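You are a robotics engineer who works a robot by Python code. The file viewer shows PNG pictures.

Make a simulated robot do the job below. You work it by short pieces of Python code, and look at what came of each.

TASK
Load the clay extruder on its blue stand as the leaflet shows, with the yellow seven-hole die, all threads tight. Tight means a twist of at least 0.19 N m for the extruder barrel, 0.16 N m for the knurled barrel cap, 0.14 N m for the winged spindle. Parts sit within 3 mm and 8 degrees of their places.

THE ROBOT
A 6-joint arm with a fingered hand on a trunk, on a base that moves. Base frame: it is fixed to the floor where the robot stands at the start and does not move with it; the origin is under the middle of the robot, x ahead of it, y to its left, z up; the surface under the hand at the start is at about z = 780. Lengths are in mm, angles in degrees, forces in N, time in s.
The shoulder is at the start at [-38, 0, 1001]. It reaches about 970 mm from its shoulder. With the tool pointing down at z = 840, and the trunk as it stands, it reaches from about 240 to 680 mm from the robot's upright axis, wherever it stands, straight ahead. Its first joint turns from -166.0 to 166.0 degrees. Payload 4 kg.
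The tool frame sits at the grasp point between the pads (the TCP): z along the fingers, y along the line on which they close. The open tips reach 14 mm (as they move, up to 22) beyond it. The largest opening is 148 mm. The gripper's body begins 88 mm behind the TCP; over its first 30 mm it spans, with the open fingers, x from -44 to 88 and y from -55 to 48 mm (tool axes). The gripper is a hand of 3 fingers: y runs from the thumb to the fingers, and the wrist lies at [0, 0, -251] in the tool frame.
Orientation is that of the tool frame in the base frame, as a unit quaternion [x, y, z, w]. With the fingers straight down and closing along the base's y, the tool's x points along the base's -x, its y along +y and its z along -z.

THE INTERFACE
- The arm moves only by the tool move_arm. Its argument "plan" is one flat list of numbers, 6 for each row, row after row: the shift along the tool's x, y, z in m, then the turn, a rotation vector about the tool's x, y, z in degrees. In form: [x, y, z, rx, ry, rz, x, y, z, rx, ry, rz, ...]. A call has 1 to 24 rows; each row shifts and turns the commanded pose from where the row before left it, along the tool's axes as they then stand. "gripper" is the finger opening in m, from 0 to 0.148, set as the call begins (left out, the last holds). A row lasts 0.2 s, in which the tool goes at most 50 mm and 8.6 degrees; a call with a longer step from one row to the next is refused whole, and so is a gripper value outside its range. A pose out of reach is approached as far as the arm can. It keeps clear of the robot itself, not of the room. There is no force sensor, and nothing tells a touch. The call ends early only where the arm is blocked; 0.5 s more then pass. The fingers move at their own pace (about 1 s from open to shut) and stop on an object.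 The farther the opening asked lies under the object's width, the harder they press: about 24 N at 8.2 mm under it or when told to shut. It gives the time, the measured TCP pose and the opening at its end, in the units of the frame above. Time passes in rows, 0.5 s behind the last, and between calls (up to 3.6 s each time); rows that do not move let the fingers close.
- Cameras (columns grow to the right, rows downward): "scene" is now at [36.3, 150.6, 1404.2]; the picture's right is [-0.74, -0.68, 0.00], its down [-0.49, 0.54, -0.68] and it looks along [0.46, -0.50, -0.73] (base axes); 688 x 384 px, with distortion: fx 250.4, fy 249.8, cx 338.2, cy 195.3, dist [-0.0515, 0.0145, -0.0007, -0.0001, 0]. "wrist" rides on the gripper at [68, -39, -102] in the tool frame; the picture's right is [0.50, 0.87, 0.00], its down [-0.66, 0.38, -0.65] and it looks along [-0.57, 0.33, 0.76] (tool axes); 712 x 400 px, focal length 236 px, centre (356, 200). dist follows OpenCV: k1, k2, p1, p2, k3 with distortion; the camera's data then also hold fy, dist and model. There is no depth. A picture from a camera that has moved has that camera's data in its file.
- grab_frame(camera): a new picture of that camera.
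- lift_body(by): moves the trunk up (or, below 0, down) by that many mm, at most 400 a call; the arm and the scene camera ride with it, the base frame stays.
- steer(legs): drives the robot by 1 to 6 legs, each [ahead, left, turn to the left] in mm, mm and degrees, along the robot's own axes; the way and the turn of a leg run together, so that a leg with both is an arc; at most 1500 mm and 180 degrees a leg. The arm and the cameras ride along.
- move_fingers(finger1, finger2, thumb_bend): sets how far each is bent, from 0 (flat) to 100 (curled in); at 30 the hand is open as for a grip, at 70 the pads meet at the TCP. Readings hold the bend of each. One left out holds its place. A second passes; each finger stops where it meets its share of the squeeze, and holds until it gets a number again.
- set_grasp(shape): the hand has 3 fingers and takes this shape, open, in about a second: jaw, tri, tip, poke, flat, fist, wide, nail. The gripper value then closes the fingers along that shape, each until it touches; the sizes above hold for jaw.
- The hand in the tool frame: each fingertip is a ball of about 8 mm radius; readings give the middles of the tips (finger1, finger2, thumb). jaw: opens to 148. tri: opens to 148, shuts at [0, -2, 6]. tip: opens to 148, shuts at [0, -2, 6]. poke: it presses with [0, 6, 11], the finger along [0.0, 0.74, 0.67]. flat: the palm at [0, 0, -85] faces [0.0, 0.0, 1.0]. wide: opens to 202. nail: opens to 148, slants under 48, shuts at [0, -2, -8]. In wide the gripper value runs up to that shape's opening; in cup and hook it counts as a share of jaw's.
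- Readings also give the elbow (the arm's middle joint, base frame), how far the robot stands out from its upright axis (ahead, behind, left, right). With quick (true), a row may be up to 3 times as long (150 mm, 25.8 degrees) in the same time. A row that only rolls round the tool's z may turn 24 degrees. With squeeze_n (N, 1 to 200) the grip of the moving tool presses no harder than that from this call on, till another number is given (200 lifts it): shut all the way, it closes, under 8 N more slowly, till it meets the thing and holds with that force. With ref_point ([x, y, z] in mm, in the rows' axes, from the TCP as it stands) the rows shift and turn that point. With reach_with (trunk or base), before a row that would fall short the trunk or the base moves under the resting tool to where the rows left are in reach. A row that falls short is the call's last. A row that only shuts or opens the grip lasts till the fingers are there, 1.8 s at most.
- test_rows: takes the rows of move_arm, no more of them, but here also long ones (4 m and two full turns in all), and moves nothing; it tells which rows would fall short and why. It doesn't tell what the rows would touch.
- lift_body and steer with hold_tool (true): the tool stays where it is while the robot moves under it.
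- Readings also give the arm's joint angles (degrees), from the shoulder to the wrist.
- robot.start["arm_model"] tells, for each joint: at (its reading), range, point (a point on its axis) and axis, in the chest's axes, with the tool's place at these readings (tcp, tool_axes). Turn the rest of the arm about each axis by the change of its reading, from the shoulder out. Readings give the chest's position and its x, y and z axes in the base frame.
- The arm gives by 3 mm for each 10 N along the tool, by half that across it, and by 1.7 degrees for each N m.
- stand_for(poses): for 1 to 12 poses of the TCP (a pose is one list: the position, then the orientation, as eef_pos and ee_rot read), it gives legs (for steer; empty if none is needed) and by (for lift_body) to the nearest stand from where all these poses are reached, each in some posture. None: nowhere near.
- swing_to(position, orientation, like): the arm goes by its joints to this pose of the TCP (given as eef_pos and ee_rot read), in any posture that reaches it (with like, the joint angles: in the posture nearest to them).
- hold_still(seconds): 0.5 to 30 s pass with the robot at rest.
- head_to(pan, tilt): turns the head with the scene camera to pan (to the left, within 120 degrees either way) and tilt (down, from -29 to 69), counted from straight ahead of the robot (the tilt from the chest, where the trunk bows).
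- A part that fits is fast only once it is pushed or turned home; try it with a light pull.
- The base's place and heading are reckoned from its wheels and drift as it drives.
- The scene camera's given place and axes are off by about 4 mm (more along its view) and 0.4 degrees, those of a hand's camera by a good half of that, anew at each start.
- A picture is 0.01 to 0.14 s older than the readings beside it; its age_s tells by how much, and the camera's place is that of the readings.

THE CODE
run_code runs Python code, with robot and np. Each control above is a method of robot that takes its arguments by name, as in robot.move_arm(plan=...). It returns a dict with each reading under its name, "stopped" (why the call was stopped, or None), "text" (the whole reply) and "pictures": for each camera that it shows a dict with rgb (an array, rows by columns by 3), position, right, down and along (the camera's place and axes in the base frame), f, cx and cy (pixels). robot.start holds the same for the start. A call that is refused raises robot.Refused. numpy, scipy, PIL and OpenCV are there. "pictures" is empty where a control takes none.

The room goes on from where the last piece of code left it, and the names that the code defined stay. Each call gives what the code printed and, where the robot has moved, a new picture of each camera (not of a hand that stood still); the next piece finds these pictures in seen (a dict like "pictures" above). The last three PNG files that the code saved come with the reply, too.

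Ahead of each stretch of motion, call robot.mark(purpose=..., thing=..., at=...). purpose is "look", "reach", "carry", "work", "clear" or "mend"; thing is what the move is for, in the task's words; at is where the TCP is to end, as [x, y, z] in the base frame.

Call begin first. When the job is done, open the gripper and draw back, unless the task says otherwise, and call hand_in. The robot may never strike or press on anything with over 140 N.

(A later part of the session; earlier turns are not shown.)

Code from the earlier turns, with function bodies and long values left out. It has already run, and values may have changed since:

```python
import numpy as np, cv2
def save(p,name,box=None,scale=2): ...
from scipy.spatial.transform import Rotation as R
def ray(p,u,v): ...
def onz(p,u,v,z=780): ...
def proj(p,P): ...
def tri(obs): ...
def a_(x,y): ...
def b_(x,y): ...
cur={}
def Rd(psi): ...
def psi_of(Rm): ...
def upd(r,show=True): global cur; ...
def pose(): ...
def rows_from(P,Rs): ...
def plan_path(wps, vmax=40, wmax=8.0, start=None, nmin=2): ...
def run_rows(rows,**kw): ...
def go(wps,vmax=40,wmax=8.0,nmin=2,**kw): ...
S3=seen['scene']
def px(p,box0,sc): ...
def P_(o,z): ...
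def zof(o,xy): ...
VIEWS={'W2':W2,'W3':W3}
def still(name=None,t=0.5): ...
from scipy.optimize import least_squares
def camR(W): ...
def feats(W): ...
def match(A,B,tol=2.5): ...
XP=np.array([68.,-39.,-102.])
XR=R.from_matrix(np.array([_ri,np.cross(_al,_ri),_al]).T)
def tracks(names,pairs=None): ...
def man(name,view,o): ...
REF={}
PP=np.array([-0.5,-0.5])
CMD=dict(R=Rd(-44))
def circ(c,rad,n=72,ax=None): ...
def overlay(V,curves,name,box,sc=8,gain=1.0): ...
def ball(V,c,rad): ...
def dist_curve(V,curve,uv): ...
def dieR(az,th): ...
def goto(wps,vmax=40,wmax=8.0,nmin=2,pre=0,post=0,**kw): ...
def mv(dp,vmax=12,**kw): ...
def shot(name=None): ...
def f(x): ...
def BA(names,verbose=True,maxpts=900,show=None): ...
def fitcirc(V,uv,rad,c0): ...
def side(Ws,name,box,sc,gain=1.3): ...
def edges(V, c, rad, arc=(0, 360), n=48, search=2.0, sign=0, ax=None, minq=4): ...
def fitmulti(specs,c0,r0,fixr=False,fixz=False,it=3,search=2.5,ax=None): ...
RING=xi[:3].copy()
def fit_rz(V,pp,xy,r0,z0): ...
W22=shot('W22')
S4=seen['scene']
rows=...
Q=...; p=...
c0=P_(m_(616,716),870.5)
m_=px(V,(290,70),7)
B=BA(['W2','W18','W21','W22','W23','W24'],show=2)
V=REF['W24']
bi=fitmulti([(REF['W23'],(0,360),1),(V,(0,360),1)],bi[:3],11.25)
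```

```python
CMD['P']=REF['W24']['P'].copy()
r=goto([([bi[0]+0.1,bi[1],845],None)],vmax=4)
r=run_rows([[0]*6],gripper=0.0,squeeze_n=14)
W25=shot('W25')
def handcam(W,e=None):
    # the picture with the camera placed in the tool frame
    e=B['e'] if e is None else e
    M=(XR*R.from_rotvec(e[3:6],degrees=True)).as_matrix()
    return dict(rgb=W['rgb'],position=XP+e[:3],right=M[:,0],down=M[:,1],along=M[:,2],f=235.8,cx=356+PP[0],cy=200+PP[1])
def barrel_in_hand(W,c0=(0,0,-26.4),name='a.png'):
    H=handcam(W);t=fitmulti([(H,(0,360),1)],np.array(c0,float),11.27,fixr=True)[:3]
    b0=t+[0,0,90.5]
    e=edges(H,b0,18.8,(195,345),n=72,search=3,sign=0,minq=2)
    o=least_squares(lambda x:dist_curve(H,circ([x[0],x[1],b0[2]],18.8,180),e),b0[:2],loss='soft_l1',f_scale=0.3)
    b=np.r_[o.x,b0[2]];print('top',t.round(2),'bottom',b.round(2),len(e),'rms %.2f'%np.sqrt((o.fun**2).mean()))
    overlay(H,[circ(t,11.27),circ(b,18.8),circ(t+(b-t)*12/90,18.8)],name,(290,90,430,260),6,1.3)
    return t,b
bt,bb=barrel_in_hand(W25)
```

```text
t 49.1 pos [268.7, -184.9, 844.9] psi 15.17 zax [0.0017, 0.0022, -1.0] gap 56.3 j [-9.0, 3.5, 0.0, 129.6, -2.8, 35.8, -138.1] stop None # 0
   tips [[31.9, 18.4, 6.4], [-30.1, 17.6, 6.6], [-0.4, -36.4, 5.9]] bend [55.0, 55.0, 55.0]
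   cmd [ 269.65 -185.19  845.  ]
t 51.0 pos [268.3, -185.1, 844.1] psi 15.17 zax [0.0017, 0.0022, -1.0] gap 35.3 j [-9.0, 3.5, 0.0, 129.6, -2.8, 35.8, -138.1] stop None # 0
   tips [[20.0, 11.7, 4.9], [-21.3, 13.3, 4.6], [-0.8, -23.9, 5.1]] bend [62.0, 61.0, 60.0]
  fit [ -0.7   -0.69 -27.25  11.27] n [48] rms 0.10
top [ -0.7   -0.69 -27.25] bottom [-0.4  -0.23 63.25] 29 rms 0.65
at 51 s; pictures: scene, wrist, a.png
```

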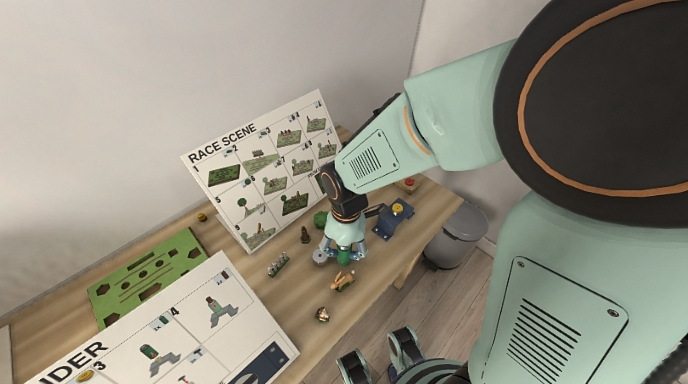

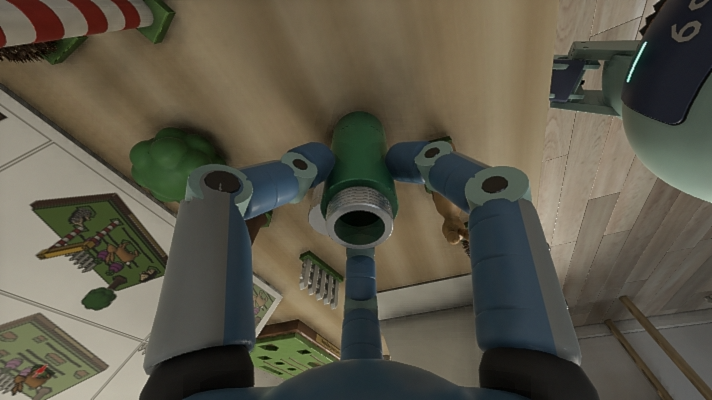

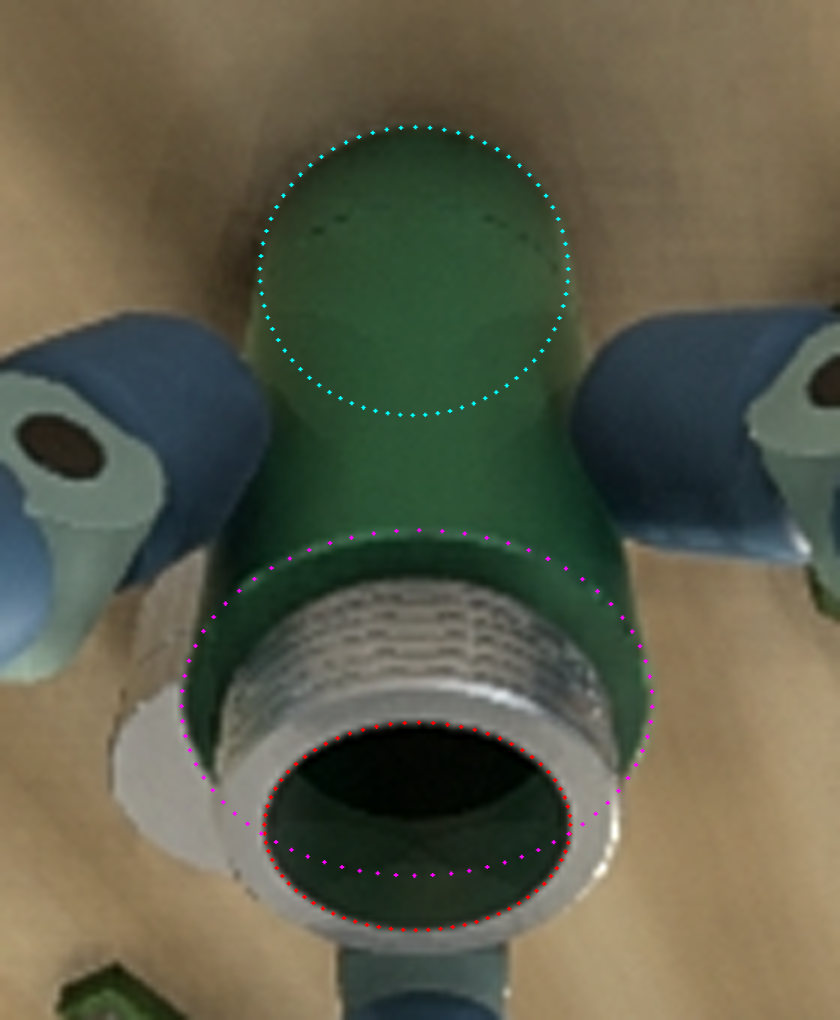

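```python
CMD['P']=np.array([268.9,-184.9,844.5])
robot.mark(purpose="carry",thing="extruder barrel",at=[182,-357,928])
r=goto([([267,-188,885],15),([215,-295,940],9),([182,-357,930],6)],vmax=28)
W26=shot('W26')
B=BA(['W2','W18','W19','W21','W22','W24','W26'],show=2)
bt,bb=barrel_in_hand(W26,bt,'b.png')
V=REF['W26']
xi=fitmulti([(REF['W18'],(0,360),1),(REF['W2'],(0,360),1)],RING,8.75)
bw=V['P']+V['Q'].apply(bb);print('bottom - ring',bw-xi[:3])
overlay(V,[circ(xi[:3],14.7),circ(xi[:3]-[0,0,12],14.7),circ(xi[:3]+[0,0,8],13.7),circ(bw,18.8)],'a.png',(310,60,410,150),10,1.3)
```

```text
t 53.7 pos [182.5, -358.4, 931.1] psi 6.31 zax [0.0058, 0.0043, -1.0] gap 35.6 j [19.5, 4.6, 0.0, 110.3, 5.0, 54.8, -162.3] stop None # 0
   tips [[19.9, 10.7, 5.3], [-21.2, 11.1, 4.7], [-0.8, -23.9, 5.1]] bend [62.0, 62.0, 60.0]
   cmd [ 182. -357.  930.]
W24 P [ 271.47 -183.99  844.76] d [ 0.27 -0.39 -0.44] psi 15.22 tilt [0.17 0.05] n 75
W26 P [ 183.   -358.12  930.95] d [ 0.5   0.28 -0.15] psi 6.28 tilt [0.31 0.33] n 122
ext [-1.85 -2.06  4.    0.08 -0.1   0.03] given [-0.07 -0.78  0.83  0.04  0.04  0.06] pts 868 med err px 0.09 prior chi2 29 96
  scr1 [ 189.13 -295.31  786.7 ]
  scr2 [ 218.38 -306.86  788.45]
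  footA [ 130.01 -410.76  783.2 ]
  fit [ -0.53  -0.95 -27.31  11.27] n [48] rms 0.09
top [ -0.53  -0.95 -27.31] bottom [-0.18 -0.82 63.19] 29 rms 0.69
  fit [ 181.85 -356.93  843.01    8.76] n [48, 48] rms 0.19
bottom - ring [ 1.751 -1.615 24.743]
at 54 s; pictures: scene, wrist, b.png, a.png
```

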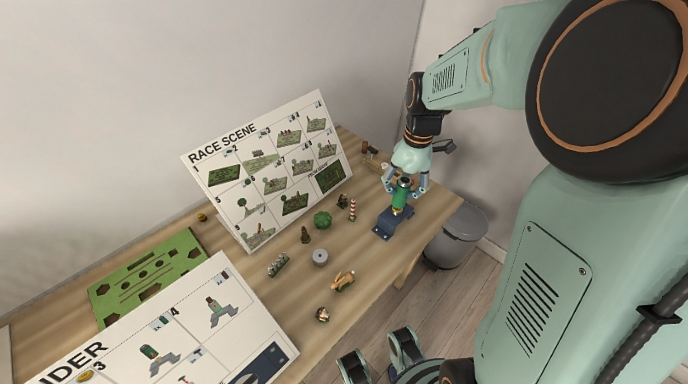

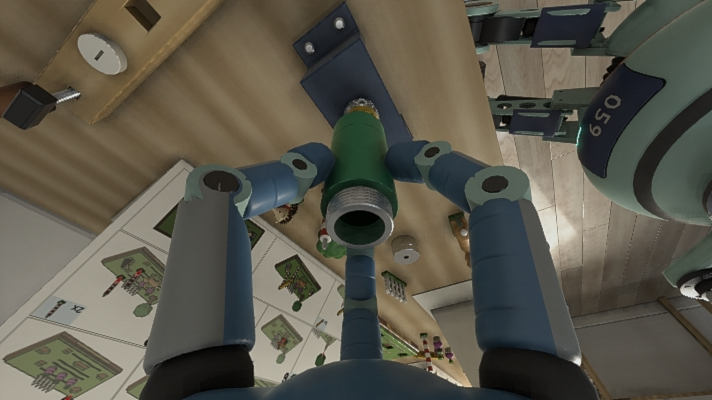

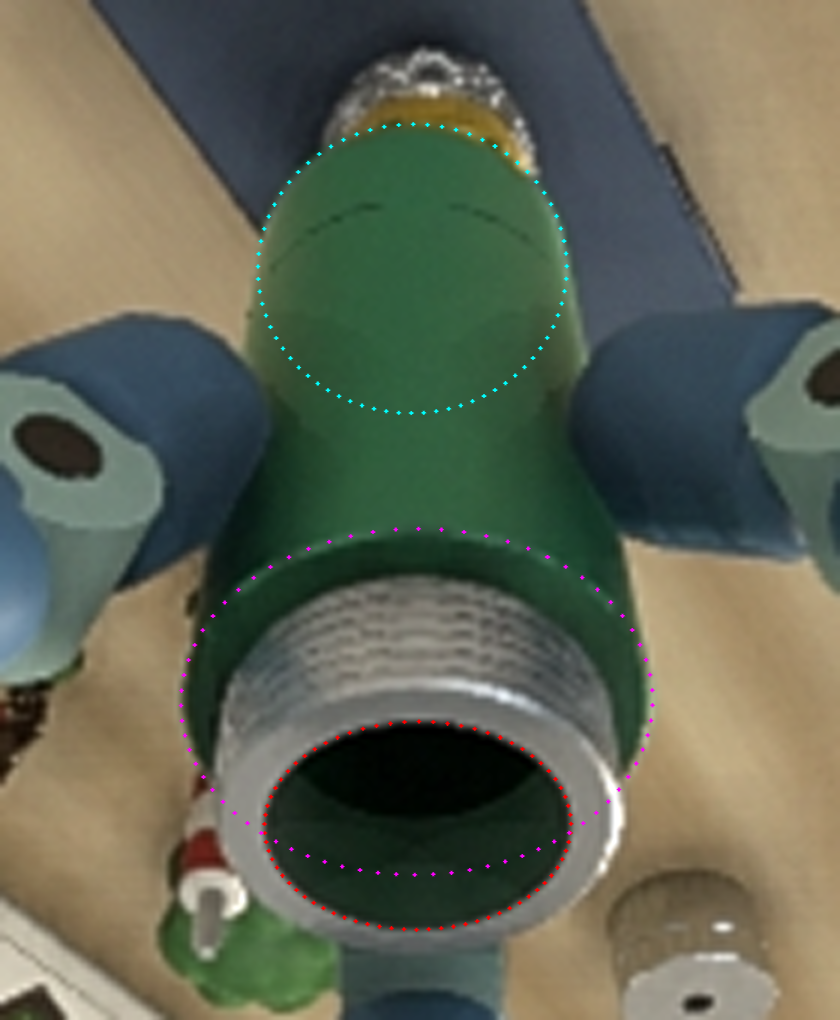

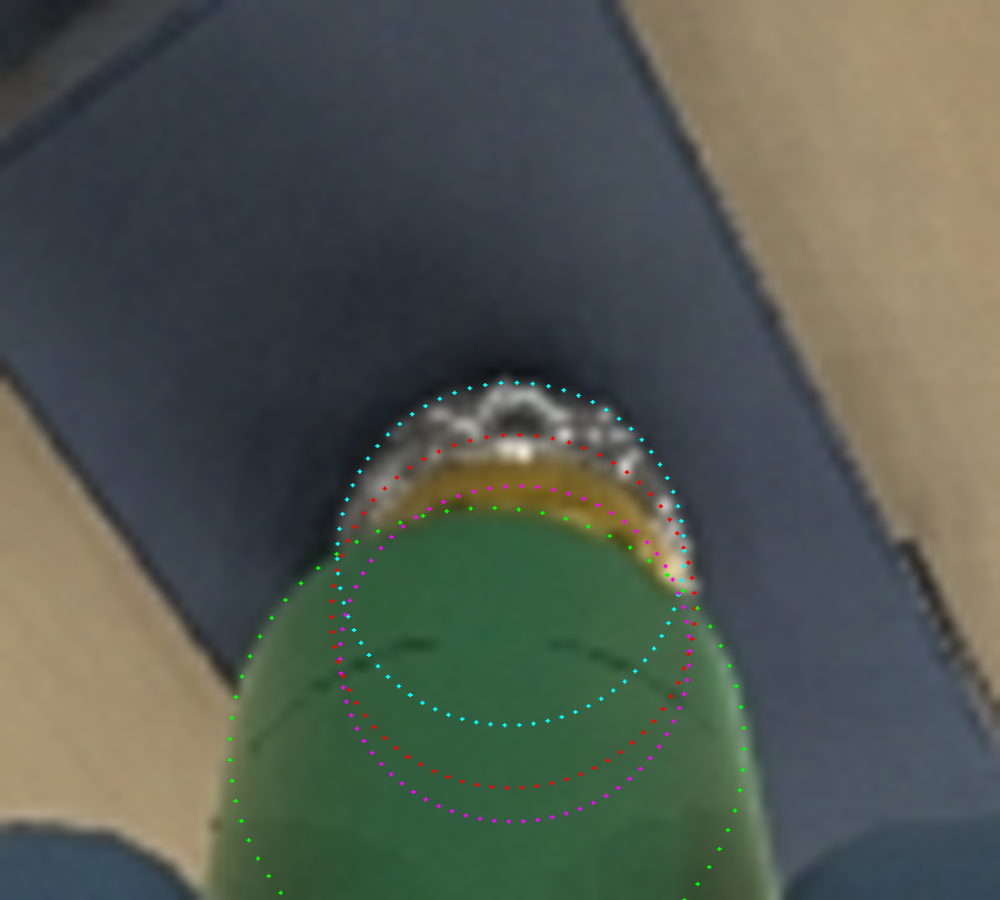

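```python
RING=xi[:3].copy()
CMD['P']=REF['W26']['P'].copy()
robot.mark(purpose="carry",thing="extruder barrel",at=[181.4,-356.5,900])
r=mv([-1.7,1.7,-14],vmax=5)
W27=shot('W27')
B=BA(['W2','W18','W19','W21','W22','W26','W27'],show=2)
V=REF['W27']
xi=fitmulti([(REF['W18'],(0,360),1),(REF['W2'],(0,360),1)],RING,8.75)
bw=V['P']+V['Q'].apply(bb);print('bottom - ring',bw-xi[:3])
overlay(V,[circ(xi[:3],14.7),circ(xi[:3]-[0,0,12],14.7),circ(bw,18.8)],'a.png',(320,85,400,145),12,1.3)
```

```text
t 54.9 pos [181.6, -357.6, 917.2] psi 6.31 zax [0.0038, 0.0042, -1.0] gap 35.6 j [19.4, 5.4, 0.0, 111.9, 5.1, 52.3, -162.4] stop None # 0
   tips [[19.9, 10.7, 5.3], [-21.2, 11.1, 4.7], [-0.8, -23.9, 5.1]] bend [62.0, 62.0, 60.0]
   cmd [ 181.3  -356.42  916.95]
W26 P [ 182.88 -358.43  931.34] d [ 0.38 -0.03  0.24] psi 6.27 tilt [0.29 0.32] n 184
W27 P [ 180.93 -356.43  917.04] d [-0.67  1.17 -0.16] psi 6.24 tilt [0.22 0.26] n 168
ext [-1.92 -1.95  4.    0.11 -0.06  0.03] given [ 0.23 -0.74  0.82  0.04  0.05  0.06] pts 903 med err px 0.09 prior chi2 30 96
  scr1 [ 189.27 -295.41  786.85]
  scr2 [ 218.52 -306.96  788.49]
  footA [ 130.32 -411.01  782.6 ]
  fit [ 182.15 -357.07  842.75    8.77] n [48, 48] rms 0.18
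bottom - ring [-0.696  0.131 11.099]
at 55 s; pictures: scene, wrist, a.png
```

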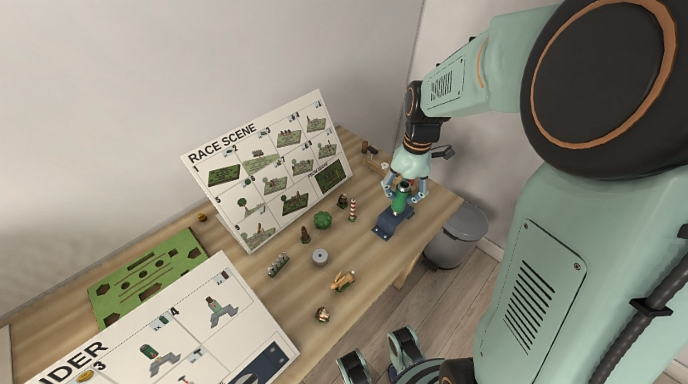

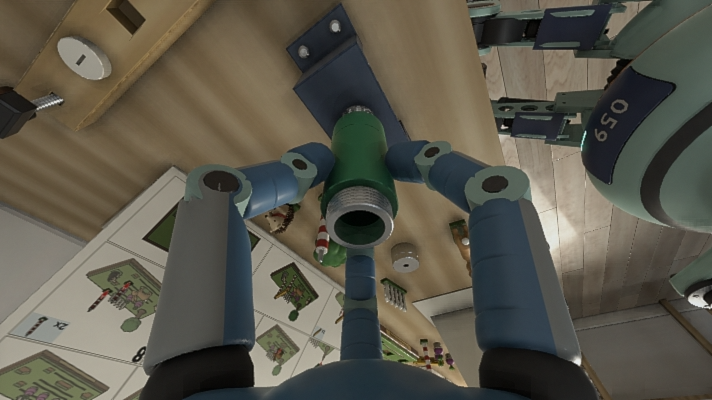

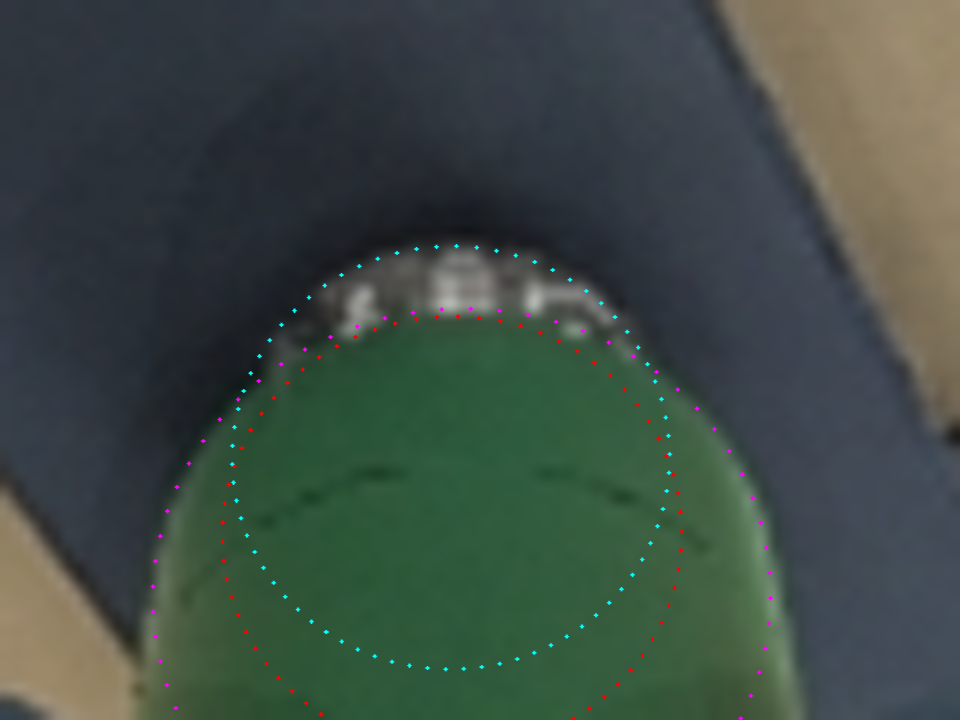

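```python
CMD['P']=REF['W27']['P'].copy()
p=CMD['P']+[0.5,-0.1,0]
r=goto([(p+[0,0,-2.5],None),(p+[0,0,-16],None)],vmax=3)
W28=shot('W28')
B=BA(['W2','W18','W21','W26','W27','W28'],show=2)
bt2,bb2=barrel_in_hand(W28,bt,'b.png')
V=REF['W28'];print('bottom - ring',V['P']+V['Q'].apply(bb2)-RING)
```

```text
t 56.3 pos [180.4, -356.2, 900.6] psi 6.31 zax [0.0038, 0.0042, -1.0] gap 36.3 j [19.3, 6.9, 0.0, 113.0, 5.2, 49.8, -162.6] stop None # 0
   tips [[19.9, 10.7, 5.3], [-21.2, 11.1, 4.7], [-0.8, -23.9, 5.1]] bend [62.0, 62.0, 60.0]
   cmd [ 181.43 -356.53  901.04]
W27 P [ 180.93 -356.65  916.62] d [-0.67  0.95 -0.58] psi 6.29 tilt [0.25 0.24] n 371
W28 P [ 180.74 -356.87  900.49] d [ 0.34 -0.67 -0.11] psi 6.26 tilt [0.21 0.26] n 456
ext [-2.08 -2.11  4.    0.11 -0.09 -0.04] given [ 0.02 -0.67  0.47  0.06  0.06  0.06] pts 903 med err px 0.09 prior chi2 23 84
  scr1 [ 188.31 -296.34  788.93]
  scr2 [ 217.44 -307.75  790.34]
  footA [ 129.85 -411.06  784.79]
  fit [ -0.98  -0.33 -27.33  11.27] n [48] rms 0.13
top [ -0.98  -0.33 -27.33] bottom [-0.34 -0.93 63.17] 29 rms 0.13
bottom - ring [-0.443 -0.545 -5.687]
at 56 s; pictures: scene, wrist, b.png
```

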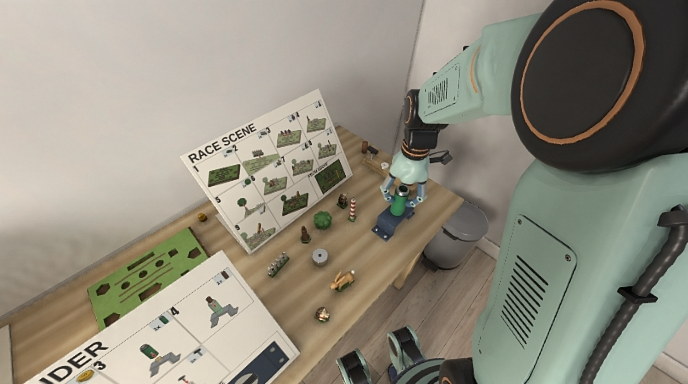

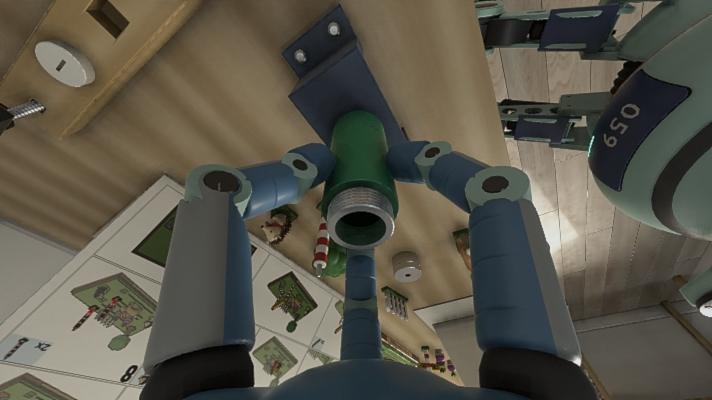

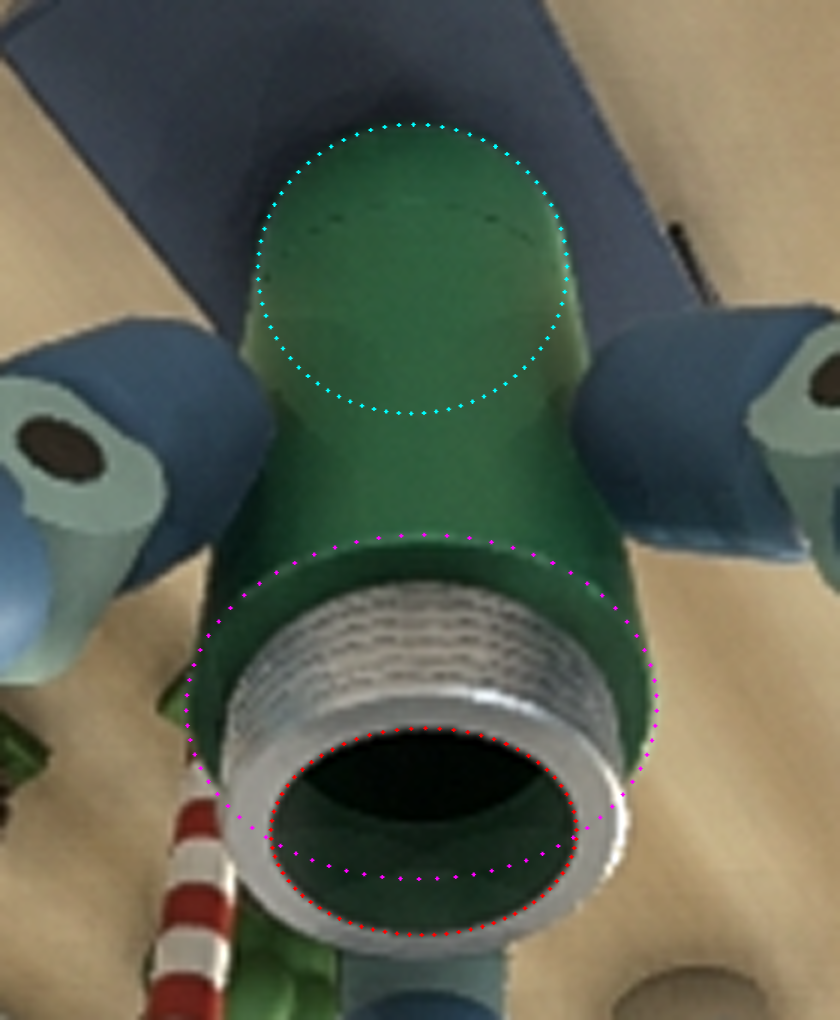

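```python
def rel(new,old,pts=None,verbose=True):
    # tool pose of picture `new` from picture `old` (already refined), by features with known depth
    return BA(old+[new],show=2,verbose=verbose)
r=mv([0,0,-5],vmax=2.5)
W29=shot('W29')
B=BA(['W2','W18','W21','W26','W27','W28','W29'],show=3)
bt2,bb2=barrel_in_hand(W29,bt,'b.png')
V=REF['W29'];print('bottom - ring',V['P']+V['Q'].apply(bb2)-RING)
```

```text
t 57.1 pos [180.4, -356.2, 898.8] psi 6.31 zax [0.004, 0.0002, -1.0] gap 36.3 j [19.3, 6.9, 0.0, 113.1, 5.3, 49.5, -162.6] stop None # 0
   tips [[19.9, 10.7, 5.3], [-21.2, 11.1, 4.7], [-0.8, -23.9, 5.1]] bend [62.0, 62.0, 60.0]
   cmd [ 181.43 -356.53  896.04]
W27 P [ 180.77 -356.53  916.53] d [-0.83  1.07 -0.67] psi 6.30 tilt [0.24 0.22] n 412
W28 P [ 180.55 -356.75  900.2 ] d [ 0.15 -0.55 -0.4 ] psi 6.27 tilt [0.25 0.23] n 439
W29 P [ 180.5  -356.75  899.28] d [ 0.1  -0.55  0.48] psi 6.25 tilt [0.3  0.08] n 445
ext [-2.01 -2.08  4.    0.09 -0.11 -0.1 ] given [-0.03 -0.75  0.43  0.03  0.06  0.06] pts 903 med err px 0.10 prior chi2 29 96
  scr1 [ 188.35 -296.27  788.7 ]
  scr2 [ 217.46 -307.71  790.23]
  footA [ 129.91 -411.21  784.57]
  fit [ -1.04  -0.35 -28.24  11.27] n [48] rms 0.14
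top [ -1.04  -0.35 -28.24] bottom [-0.37 -0.81 62.26] 29 rms 0.13
bottom - ring [-0.563 -0.494 -5.992]
at 57 s; pictures: scene, wrist, b.png
```

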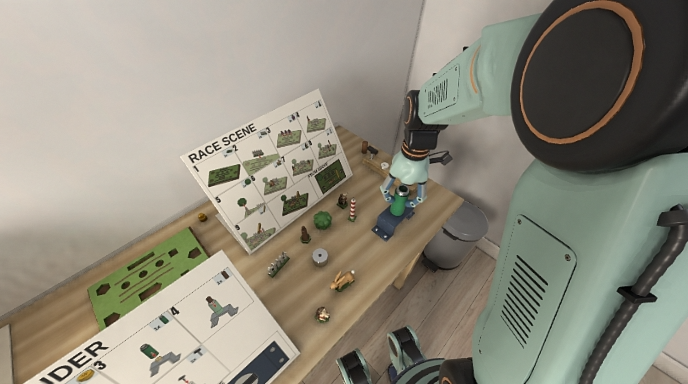

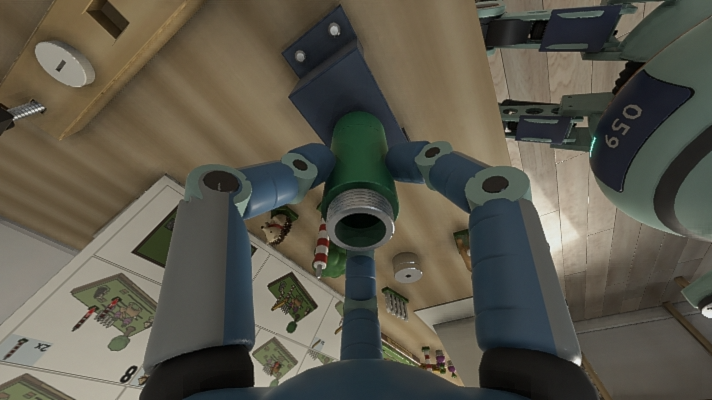

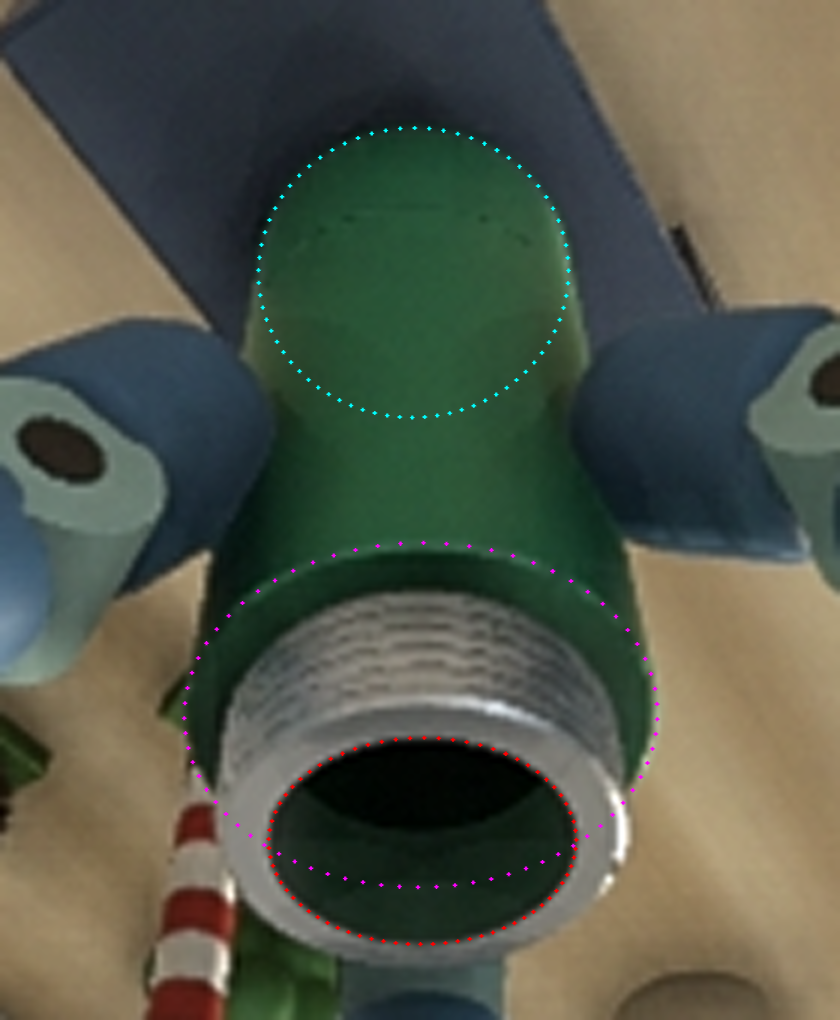

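```python
def roll(deg,ref=(0,0,0),step=20,ease=True,**kw):
    n=int(np.ceil(abs(deg)/step))+(1 if ease and abs(deg)>2*step else 0);w=np.ones(n)
    if ease and n>=4: w[0]=w[-1]=0.5
    a=w/w.sum()*deg
    rows=np.zeros((n,6));rows[:,5]=a
    if np.any(ref): kw['ref_point']=[float(v) for v in ref]
    r=run_rows(rows,**kw)
    c=CMD['P']+CMD['R'].apply(ref);CMD['R']=CMD['R']*R.from_rotvec([0,0,deg],degrees=True);CMD['P']=c-CMD['R'].apply(ref)
    print('   cmd',CMD['P'].round(2),'psi %.2f'%psi_of(CMD['R']))
    return r
robot.mark(purpose="work",thing="extruder barrel",at=[181.4,-356.5,896])
try: r=roll(160,ref=(-0.6,-0.6,0))
except robot.Refused as ex: print('refused',ex)
W30=shot('W30')
bt2,bb2=barrel_in_hand(W30,bt2,'b.png')
```

```text
t 59.4 pos [183.0, -356.9, 898.4] psi -153.87 zax [-0.0019, -0.0005, -1.0] gap 36.4 j [18.9, 7.1, 0.0, 112.9, 4.7, 49.5, -1.6] stop None # 0
   tips [[19.9, 10.7, 5.3], [-21.2, 11.1, 4.7], [-0.8, -23.9, 5.1]] bend [62.0, 62.0, 60.0]
   cmd [ 182.89 -357.34  896.04] psi -154.00
  fit [ -0.84  -1.33 -28.39  11.27] n [48] rms 0.12
top [ -0.84  -1.33 -28.39] bottom [-0.55 -1.45 62.11] 29 rms 0.09
at 59 s; pictures: scene, wrist, b.png
```

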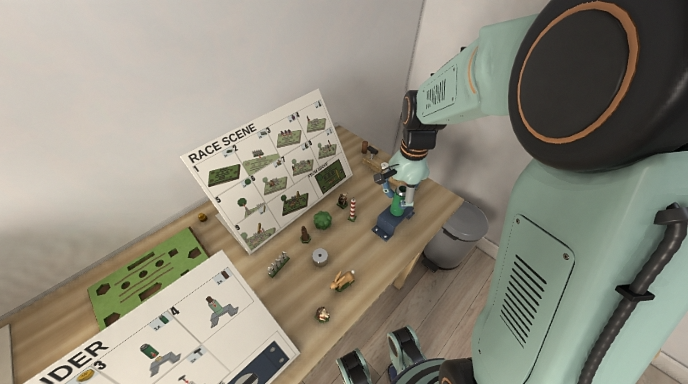

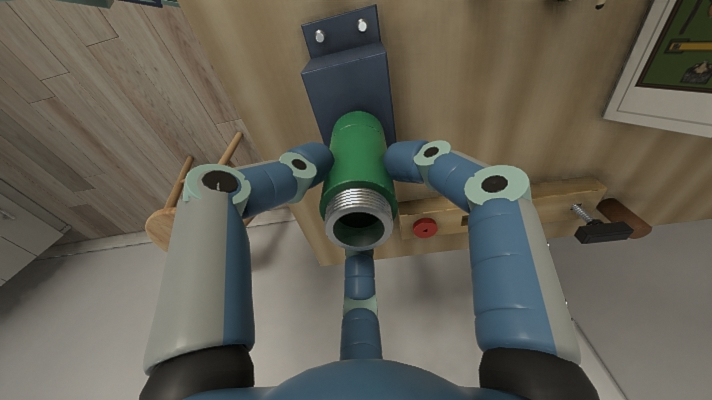

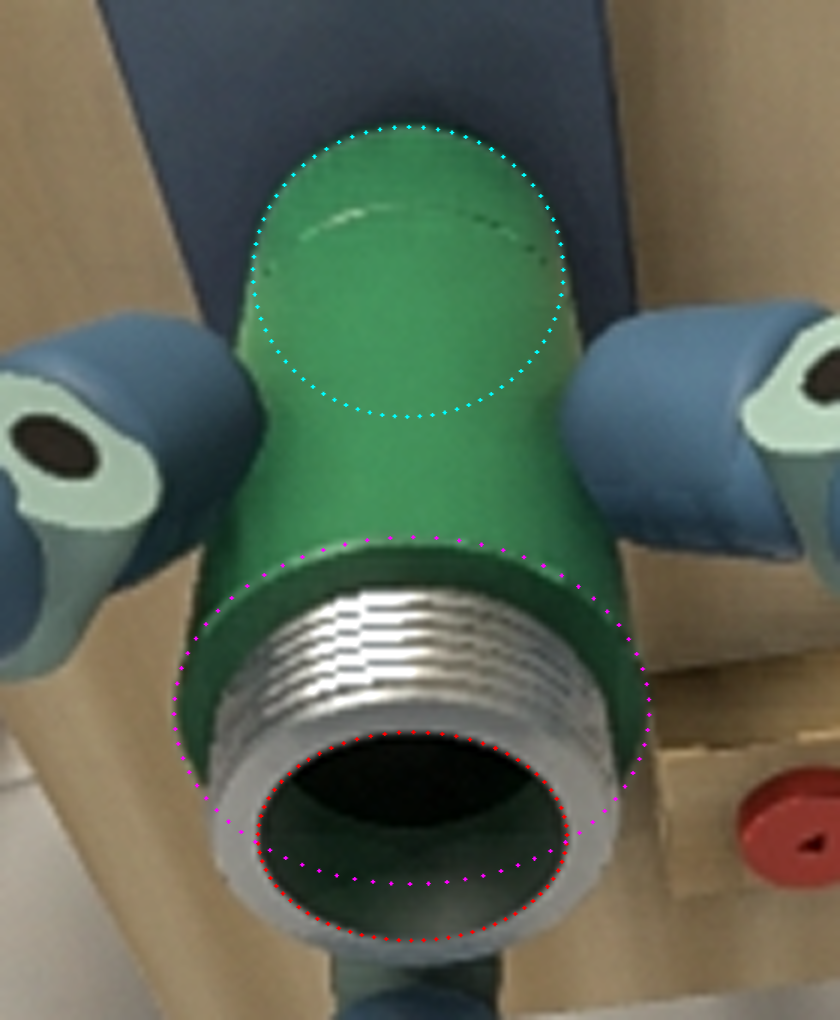

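```python
r=roll(162,ref=(-0.6,-0.8,0))
W31=shot('W31')
bt2,bb2=barrel_in_hand(W31,bt2,'b.png')
B=BA(['W2','W18','W21','W27','W29','W30','W31'],show=3)
for n in('W29','W30','W31'): print(VIEWS[n]['position'][2],REF[n]['position'][2])
```

```text
t 61.9 pos [180.9, -356.5, 896.9] psi 44.41 zax [0.0011, 0.0026, -1.0] gap 35.9 j [19.1, 7.0, 0.0, 113.2, 4.9, 49.3, 159.7] stop None # 0
   tips [[19.9, 10.7, 5.3], [-21.2, 11.1, 4.7], [-0.8, -23.9, 5.1]] bend [62.0, 62.0, 60.0]
   cmd [ 181.02 -356.73  896.04] psi 44.00
  fit [ -0.92  -0.45 -27.99  11.27] n [48] rms 0.13
top [ -0.92  -0.45 -27.99] bottom [-0.54 -0.71 62.51] 29 rms 0.12
W29 P [ 180.27 -356.18  899.2 ] d [-0.13  0.02  0.4 ] psi 6.17 tilt [0.35 0.09] n 386
W30 P [ 183.79 -358.54  897.65] d [ 0.79 -1.64 -0.75] psi -153.97 tilt [-0.23  0.01] n 23
W31 P [ 181.01 -357.06  897.7 ] d [ 0.11 -0.56  0.8 ] psi 44.47 tilt [0.1  0.03] n 194
ext [-1.77 -1.96  4.    0.06  0.13 -0.31] given [-0.18 -0.68  0.42  0.05  0.05  0.04] pts 903 med err px 0.09 prior chi2 54 96
  scr1 [ 188.13 -295.3   787.6 ]
  scr2 [ 217.32 -306.67  789.3 ]
  footA [ 130.17 -411.11  783.02]
1000.3 996.7489094152147
1000.3 995.5033172419851
998.2 995.6225289777481
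at 62 s; pictures: scene, wrist, b.png
```

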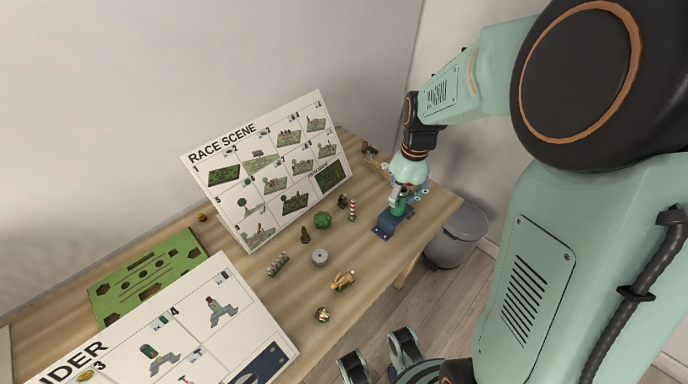

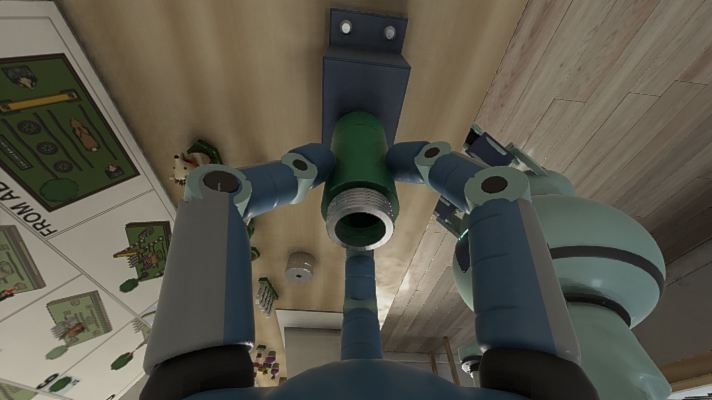

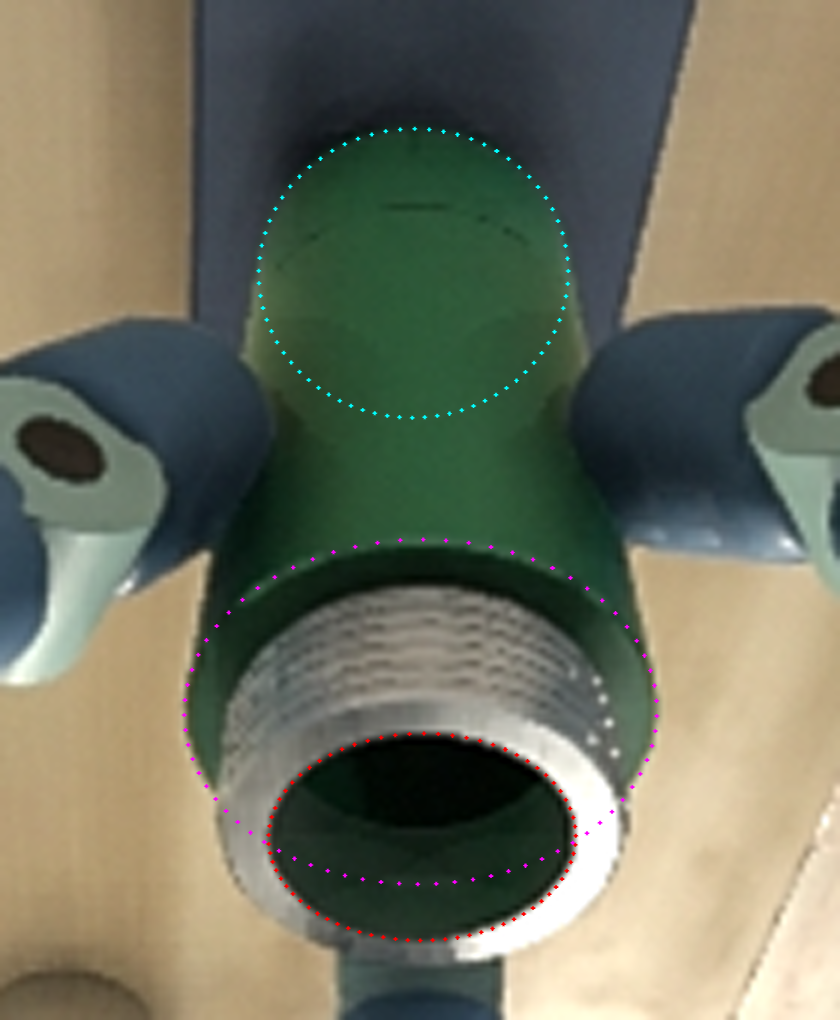

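```python
def unwind(deg,gap,ref=(0,0,0)):
    n=int(np.ceil(abs(deg)/23.5))+1;w=np.ones(n);w[0]=w[-1]=0.5
    rows=np.zeros((n+1,6));rows[1:,5]=-w/w.sum()*deg
    kw={'ref_point':[float(v) for v in ref]} if np.any(ref) else {}
    r=run_rows(rows,gripper=gap,**kw)
    c=CMD['P']+CMD['R'].apply(ref);CMD['R']=CMD['R']*R.from_rotvec([0,0,-deg],degrees=True);CMD['P']=c-CMD['R'].apply(ref)
    return r
REFB=(-0.6,-0.7,0)
robot.mark(purpose="work",thing="extruder barrel",at=[181.4,-356.5,896])
r=unwind(322,0.048,REFB)
W32=shot('W32')
bt2,bb2=barrel_in_hand(W32,bt2,'a.png')
r=run_rows([[0]*6],gripper=0.0,squeeze_n=10)
r=roll(322,ref=REFB,step=22)
W33=shot('W33')
bt3,bb3=barrel_in_hand(W33,bt2,'b.png')
B=BA(['W2','W18','W21','W27','W29','W31','W32','W33'],show=4)
print('top z',REF['W32']['P'][2]-bt2[2],REF['W33']['P'][2]-bt3[2])
```

```text
t 66.2 pos [181.7, -356.3, 895.4] psi 6.19 zax [-0.0003, 0.006, -1.0] gap 48.2 j [19.0, 7.2, 0.0, 113.2, 5.0, 49.3, -162.2] stop None # 0
   tips [[28.2, 16.1, 5.9], [-26.4, 15.1, 5.9], [-0.7, -31.9, 6.1]] bend [57.0, 57.0, 57.0]
  fit [  0.7   -0.15 -30.12  11.27] n [48] rms 0.15
top [  0.7   -0.15 -30.12] bottom [ 0.88 -0.81 60.38] 29 rms 0.10
t 67.6 pos [182.0, -356.6, 895.1] psi 5.96 zax [-0.0003, 0.006, -1.0] gap 33.2 j [19.0, 7.2, 0.0, 113.2, 5.0, 49.2, -161.9] stop None # 0
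   tips [[20.6, 11.9, 5.5], [-19.9, 11.7, 6.7], [0.8, -24.3, 6.2]] bend [61.0, 62.0, 61.0]
t 71.9 pos [181.8, -354.9, 895.0] psi 44.41 zax [-0.0004, 0.0063, -1.0] gap 32.2 j [19.1, 7.3, 0.0, 113.3, 5.1, 49.1, 159.6] stop None # 0
   tips [[21.5, 12.7, 5.9], [-20.9, 12.2, 5.5], [0.8, -24.3, 6.2]] bend [61.0, 61.0, 61.0]
   cmd [ 181.02 -356.73  896.04] psi 44.00
  fit [  0.28   0.38 -29.25  11.27] n [48] rms 0.13
top [  0.28   0.38 -29.25] bottom [ 0.89 -0.04 61.25] 29 rms 0.38
W29 P [ 180.56 -356.3   899.48] d [ 0.16 -0.1   0.68] psi 6.18 tilt [0.25 0.15] n 326
W31 P [ 180.74 -357.04  897.52] d [-0.16 -0.54  0.62] psi 44.44 tilt [0.04 0.07] n 240
W32 P [ 181.43 -355.96  895.85] d [-0.27  0.34  0.45] psi 6.20 tilt [0.05 0.34] n 336
W33 P [ 181.7  -356.85  893.64] d [-0.1  -1.95 -1.36] psi 44.46 tilt [0.16 0.33] n 237
ext [-1.83 -2.07  4.    0.14 -0.05 -0.17] given [ 0.43 -0.85  0.44  0.05  0.04  0.03] pts 903 med err px 0.11 prior chi2 54 108
  scr1 [ 188.28 -296.04  787.96]
  scr2 [ 217.4  -307.44  789.64]
  footA [ 129.85 -411.    784.44]
top z 925.9743837779323 922.8859407411021
at 72 s; pictures: scene, wrist, a.png, b.png
```

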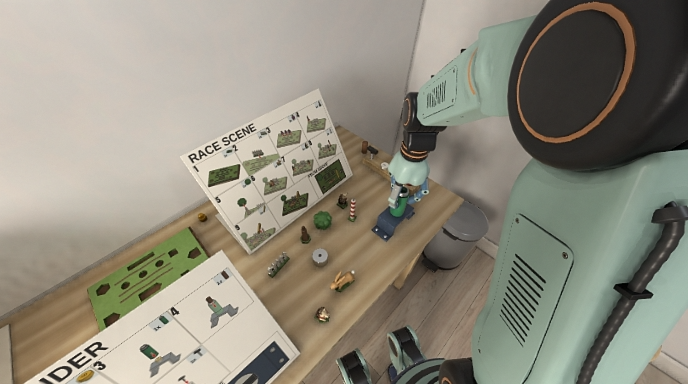

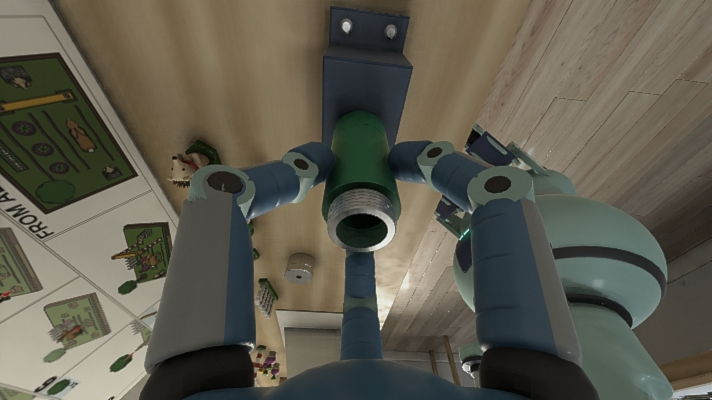

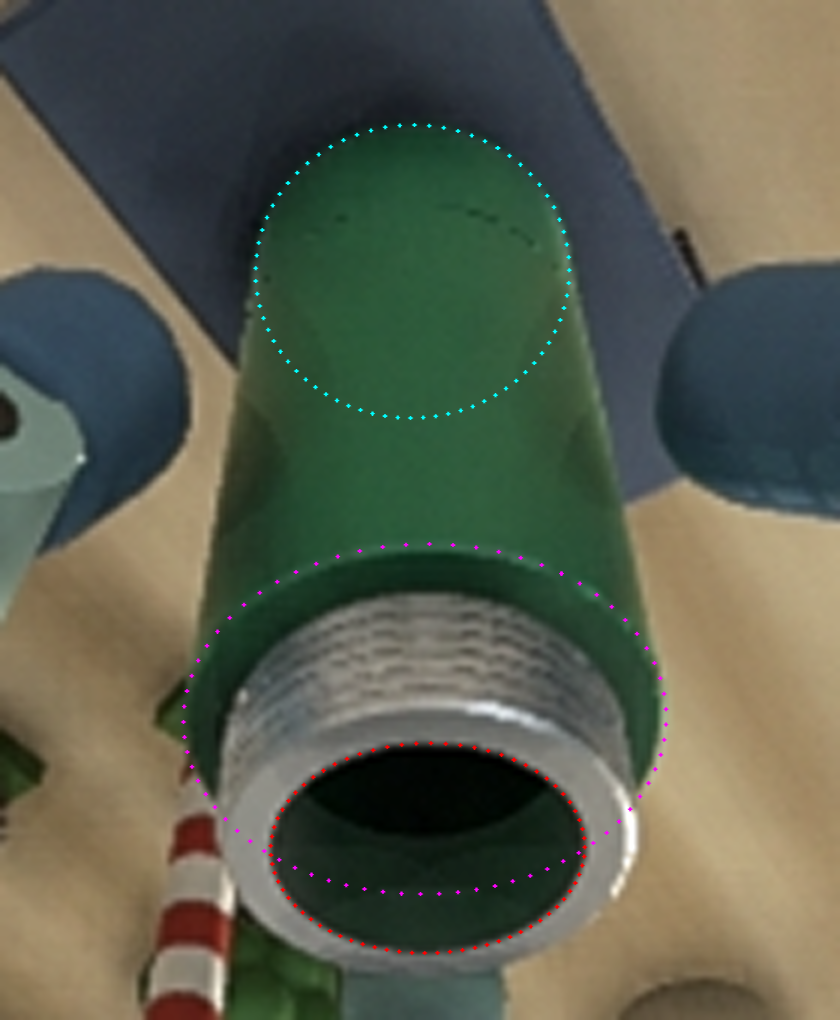

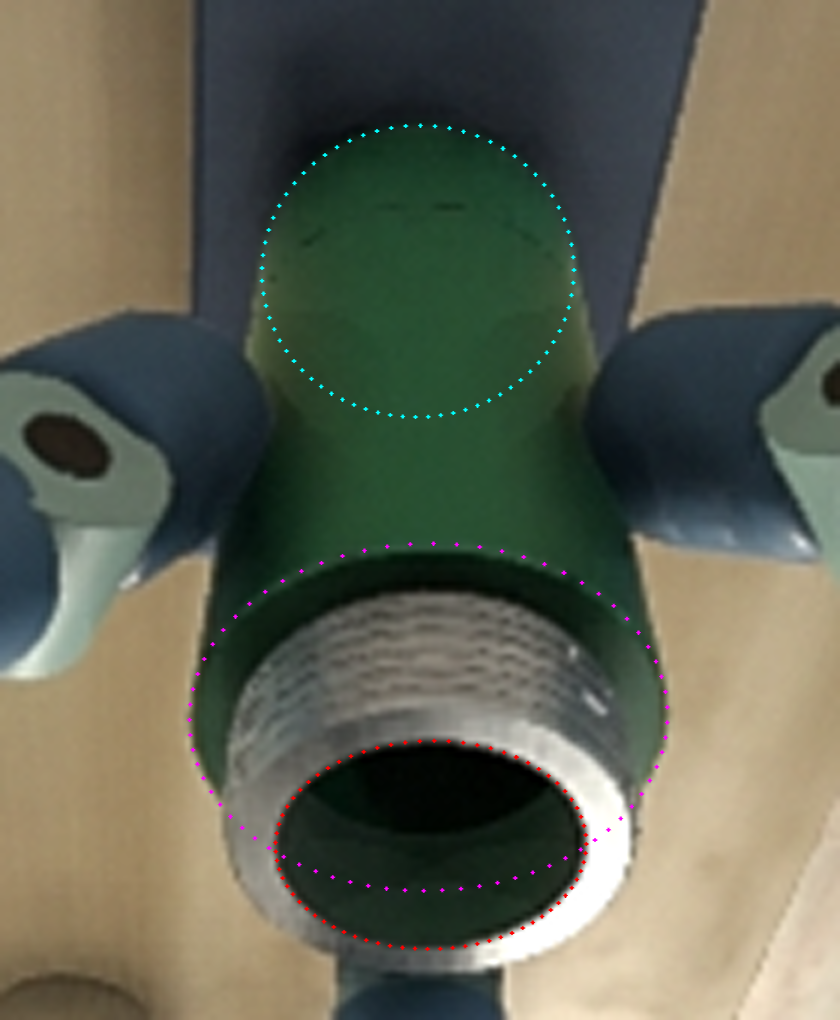

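```python
REFB=(-0.3,-0.5,0)
r=unwind(322,0.048,REFB)
r=mv([0,0,-2],vmax=4) if False else None
r=run_rows([[0]*6],gripper=0.0,squeeze_n=10)
W34=shot('W34')
def lag():
    W=shot();pc=psi_of(camR(W)*XR.inv());pe=psi_of(R.from_quat(cur['ee_rot']));c=psi_of(CMD['R'])
    a=(pe-c+180)%360-180;b=(pc-c+180)%360-180
    print('   lag eef %.2f cam %.2f'%(a,b),'z cam %.1f'%W['position'][2]);return (a+b)/2,W
lag()
tot=0;TW=[]
for d in (150,60,56,56):
    r=roll(d,ref=REFB,step=22);tot+=d
    L,W=lag();TW.append(W);print(tot,L)
    if L>0.9: break
side([W34]+TW,'a.png',(320,170,410,260),4,1.2)
```

```text
t 76.2 pos [181.6, -355.6, 897.1] psi 6.31 zax [0.0038, 0.0042, -1.0] gap 48.6 j [19.2, 7.1, 0.0, 113.2, 5.2, 49.3, -162.6] stop None # 0
   tips [[26.6, 15.0, 6.2], [-28.1, 16.4, 6.6], [-0.1, -32.1, 6.3]] bend [57.0, 57.0, 57.0]
t 77.3 pos [181.5, -356.0, 897.0] psi 6.19 zax [0.0039, 0.0022, -1.0] gap 34.7 j [19.2, 7.1, 0.0, 113.2, 5.2, 49.3, -162.4] stop None # 0
   tips [[22.2, 11.8, 5.0], [-22.4, 13.5, 4.4], [0.5, -23.7, 5.6]] bend [61.0, 61.0, 61.0]
   lag eef 0.19 cam 0.16 z cam 998.4
t 79.3 pos [182.3, -356.6, 894.6] psi -144.00 zax [-0.0019, 0.0057, -1.0] gap 33.2 j [18.9, 7.3, 0.0, 113.1, 4.8, 49.3, -11.7] stop None # 0
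   tips [[20.1, 11.6, 5.3], [-20.9, 10.8, 3.9], [0.5, -23.7, 5.6]] bend [62.0, 61.0, 61.0]
   cmd [ 182.12 -357.1   896.04] psi -144.00
   lag eef 0.00 cam 0.01 z cam 997.0
150 0.005925475876196629
t 80.6 pos [182.3, -357.0, 894.3] psi 155.99 zax [0.0008, 0.0039, -1.0] gap 33.7 j [19.1, 7.3, 0.0, 113.2, 5.1, 49.1, 48.0] stop None # 0
   tips [[21.1, 11.5, 4.8], [-20.9, 10.8, 3.9], [0.5, -23.7, 5.6]] bend [62.0, 61.0, 61.0]
   cmd [ 181.65 -357.46  896.04] psi 156.00
   lag eef -0.01 cam -0.07 z cam 996.2
210 -0.0439305468265303
t 81.9 pos [182.3, -357.0, 894.5] psi 100.30 zax [-0.0015, 0.0013, -1.0] gap 32.7 j [19.0, 7.2, 0.0, 113.3, 4.9, 49.0, 103.9] stop None # 0
   tips [[21.5, 12.1, 6.4], [-20.9, 10.8, 3.9], [0.5, -23.7, 5.6]] bend [61.0, 61.0, 62.0]
   cmd [ 181.14 -357.26  896.04] psi 100.00
   lag eef 0.30 cam 0.17 z cam 997.5
266 0.23418408683676262
t 83.1 pos [181.3, -357.1, 894.7] psi 44.30 zax [0.0063, 0.0004, -1.0] gap 33.1 j [19.2, 7.2, 0.0, 113.4, 5.3, 48.8, 159.5] stop None # 0
   tips [[21.5, 12.1, 6.4], [-20.9, 10.8, 3.9], [0.5, -23.7, 5.6]] bend [61.0, 61.0, 61.0]
   cmd [ 181.02 -356.73  896.04] psi 44.00
   lag eef 0.30 cam 0.25 z cam 996.4
322 0.2751725616048333
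at 83 s; pictures: scene, wrist, a.png
```

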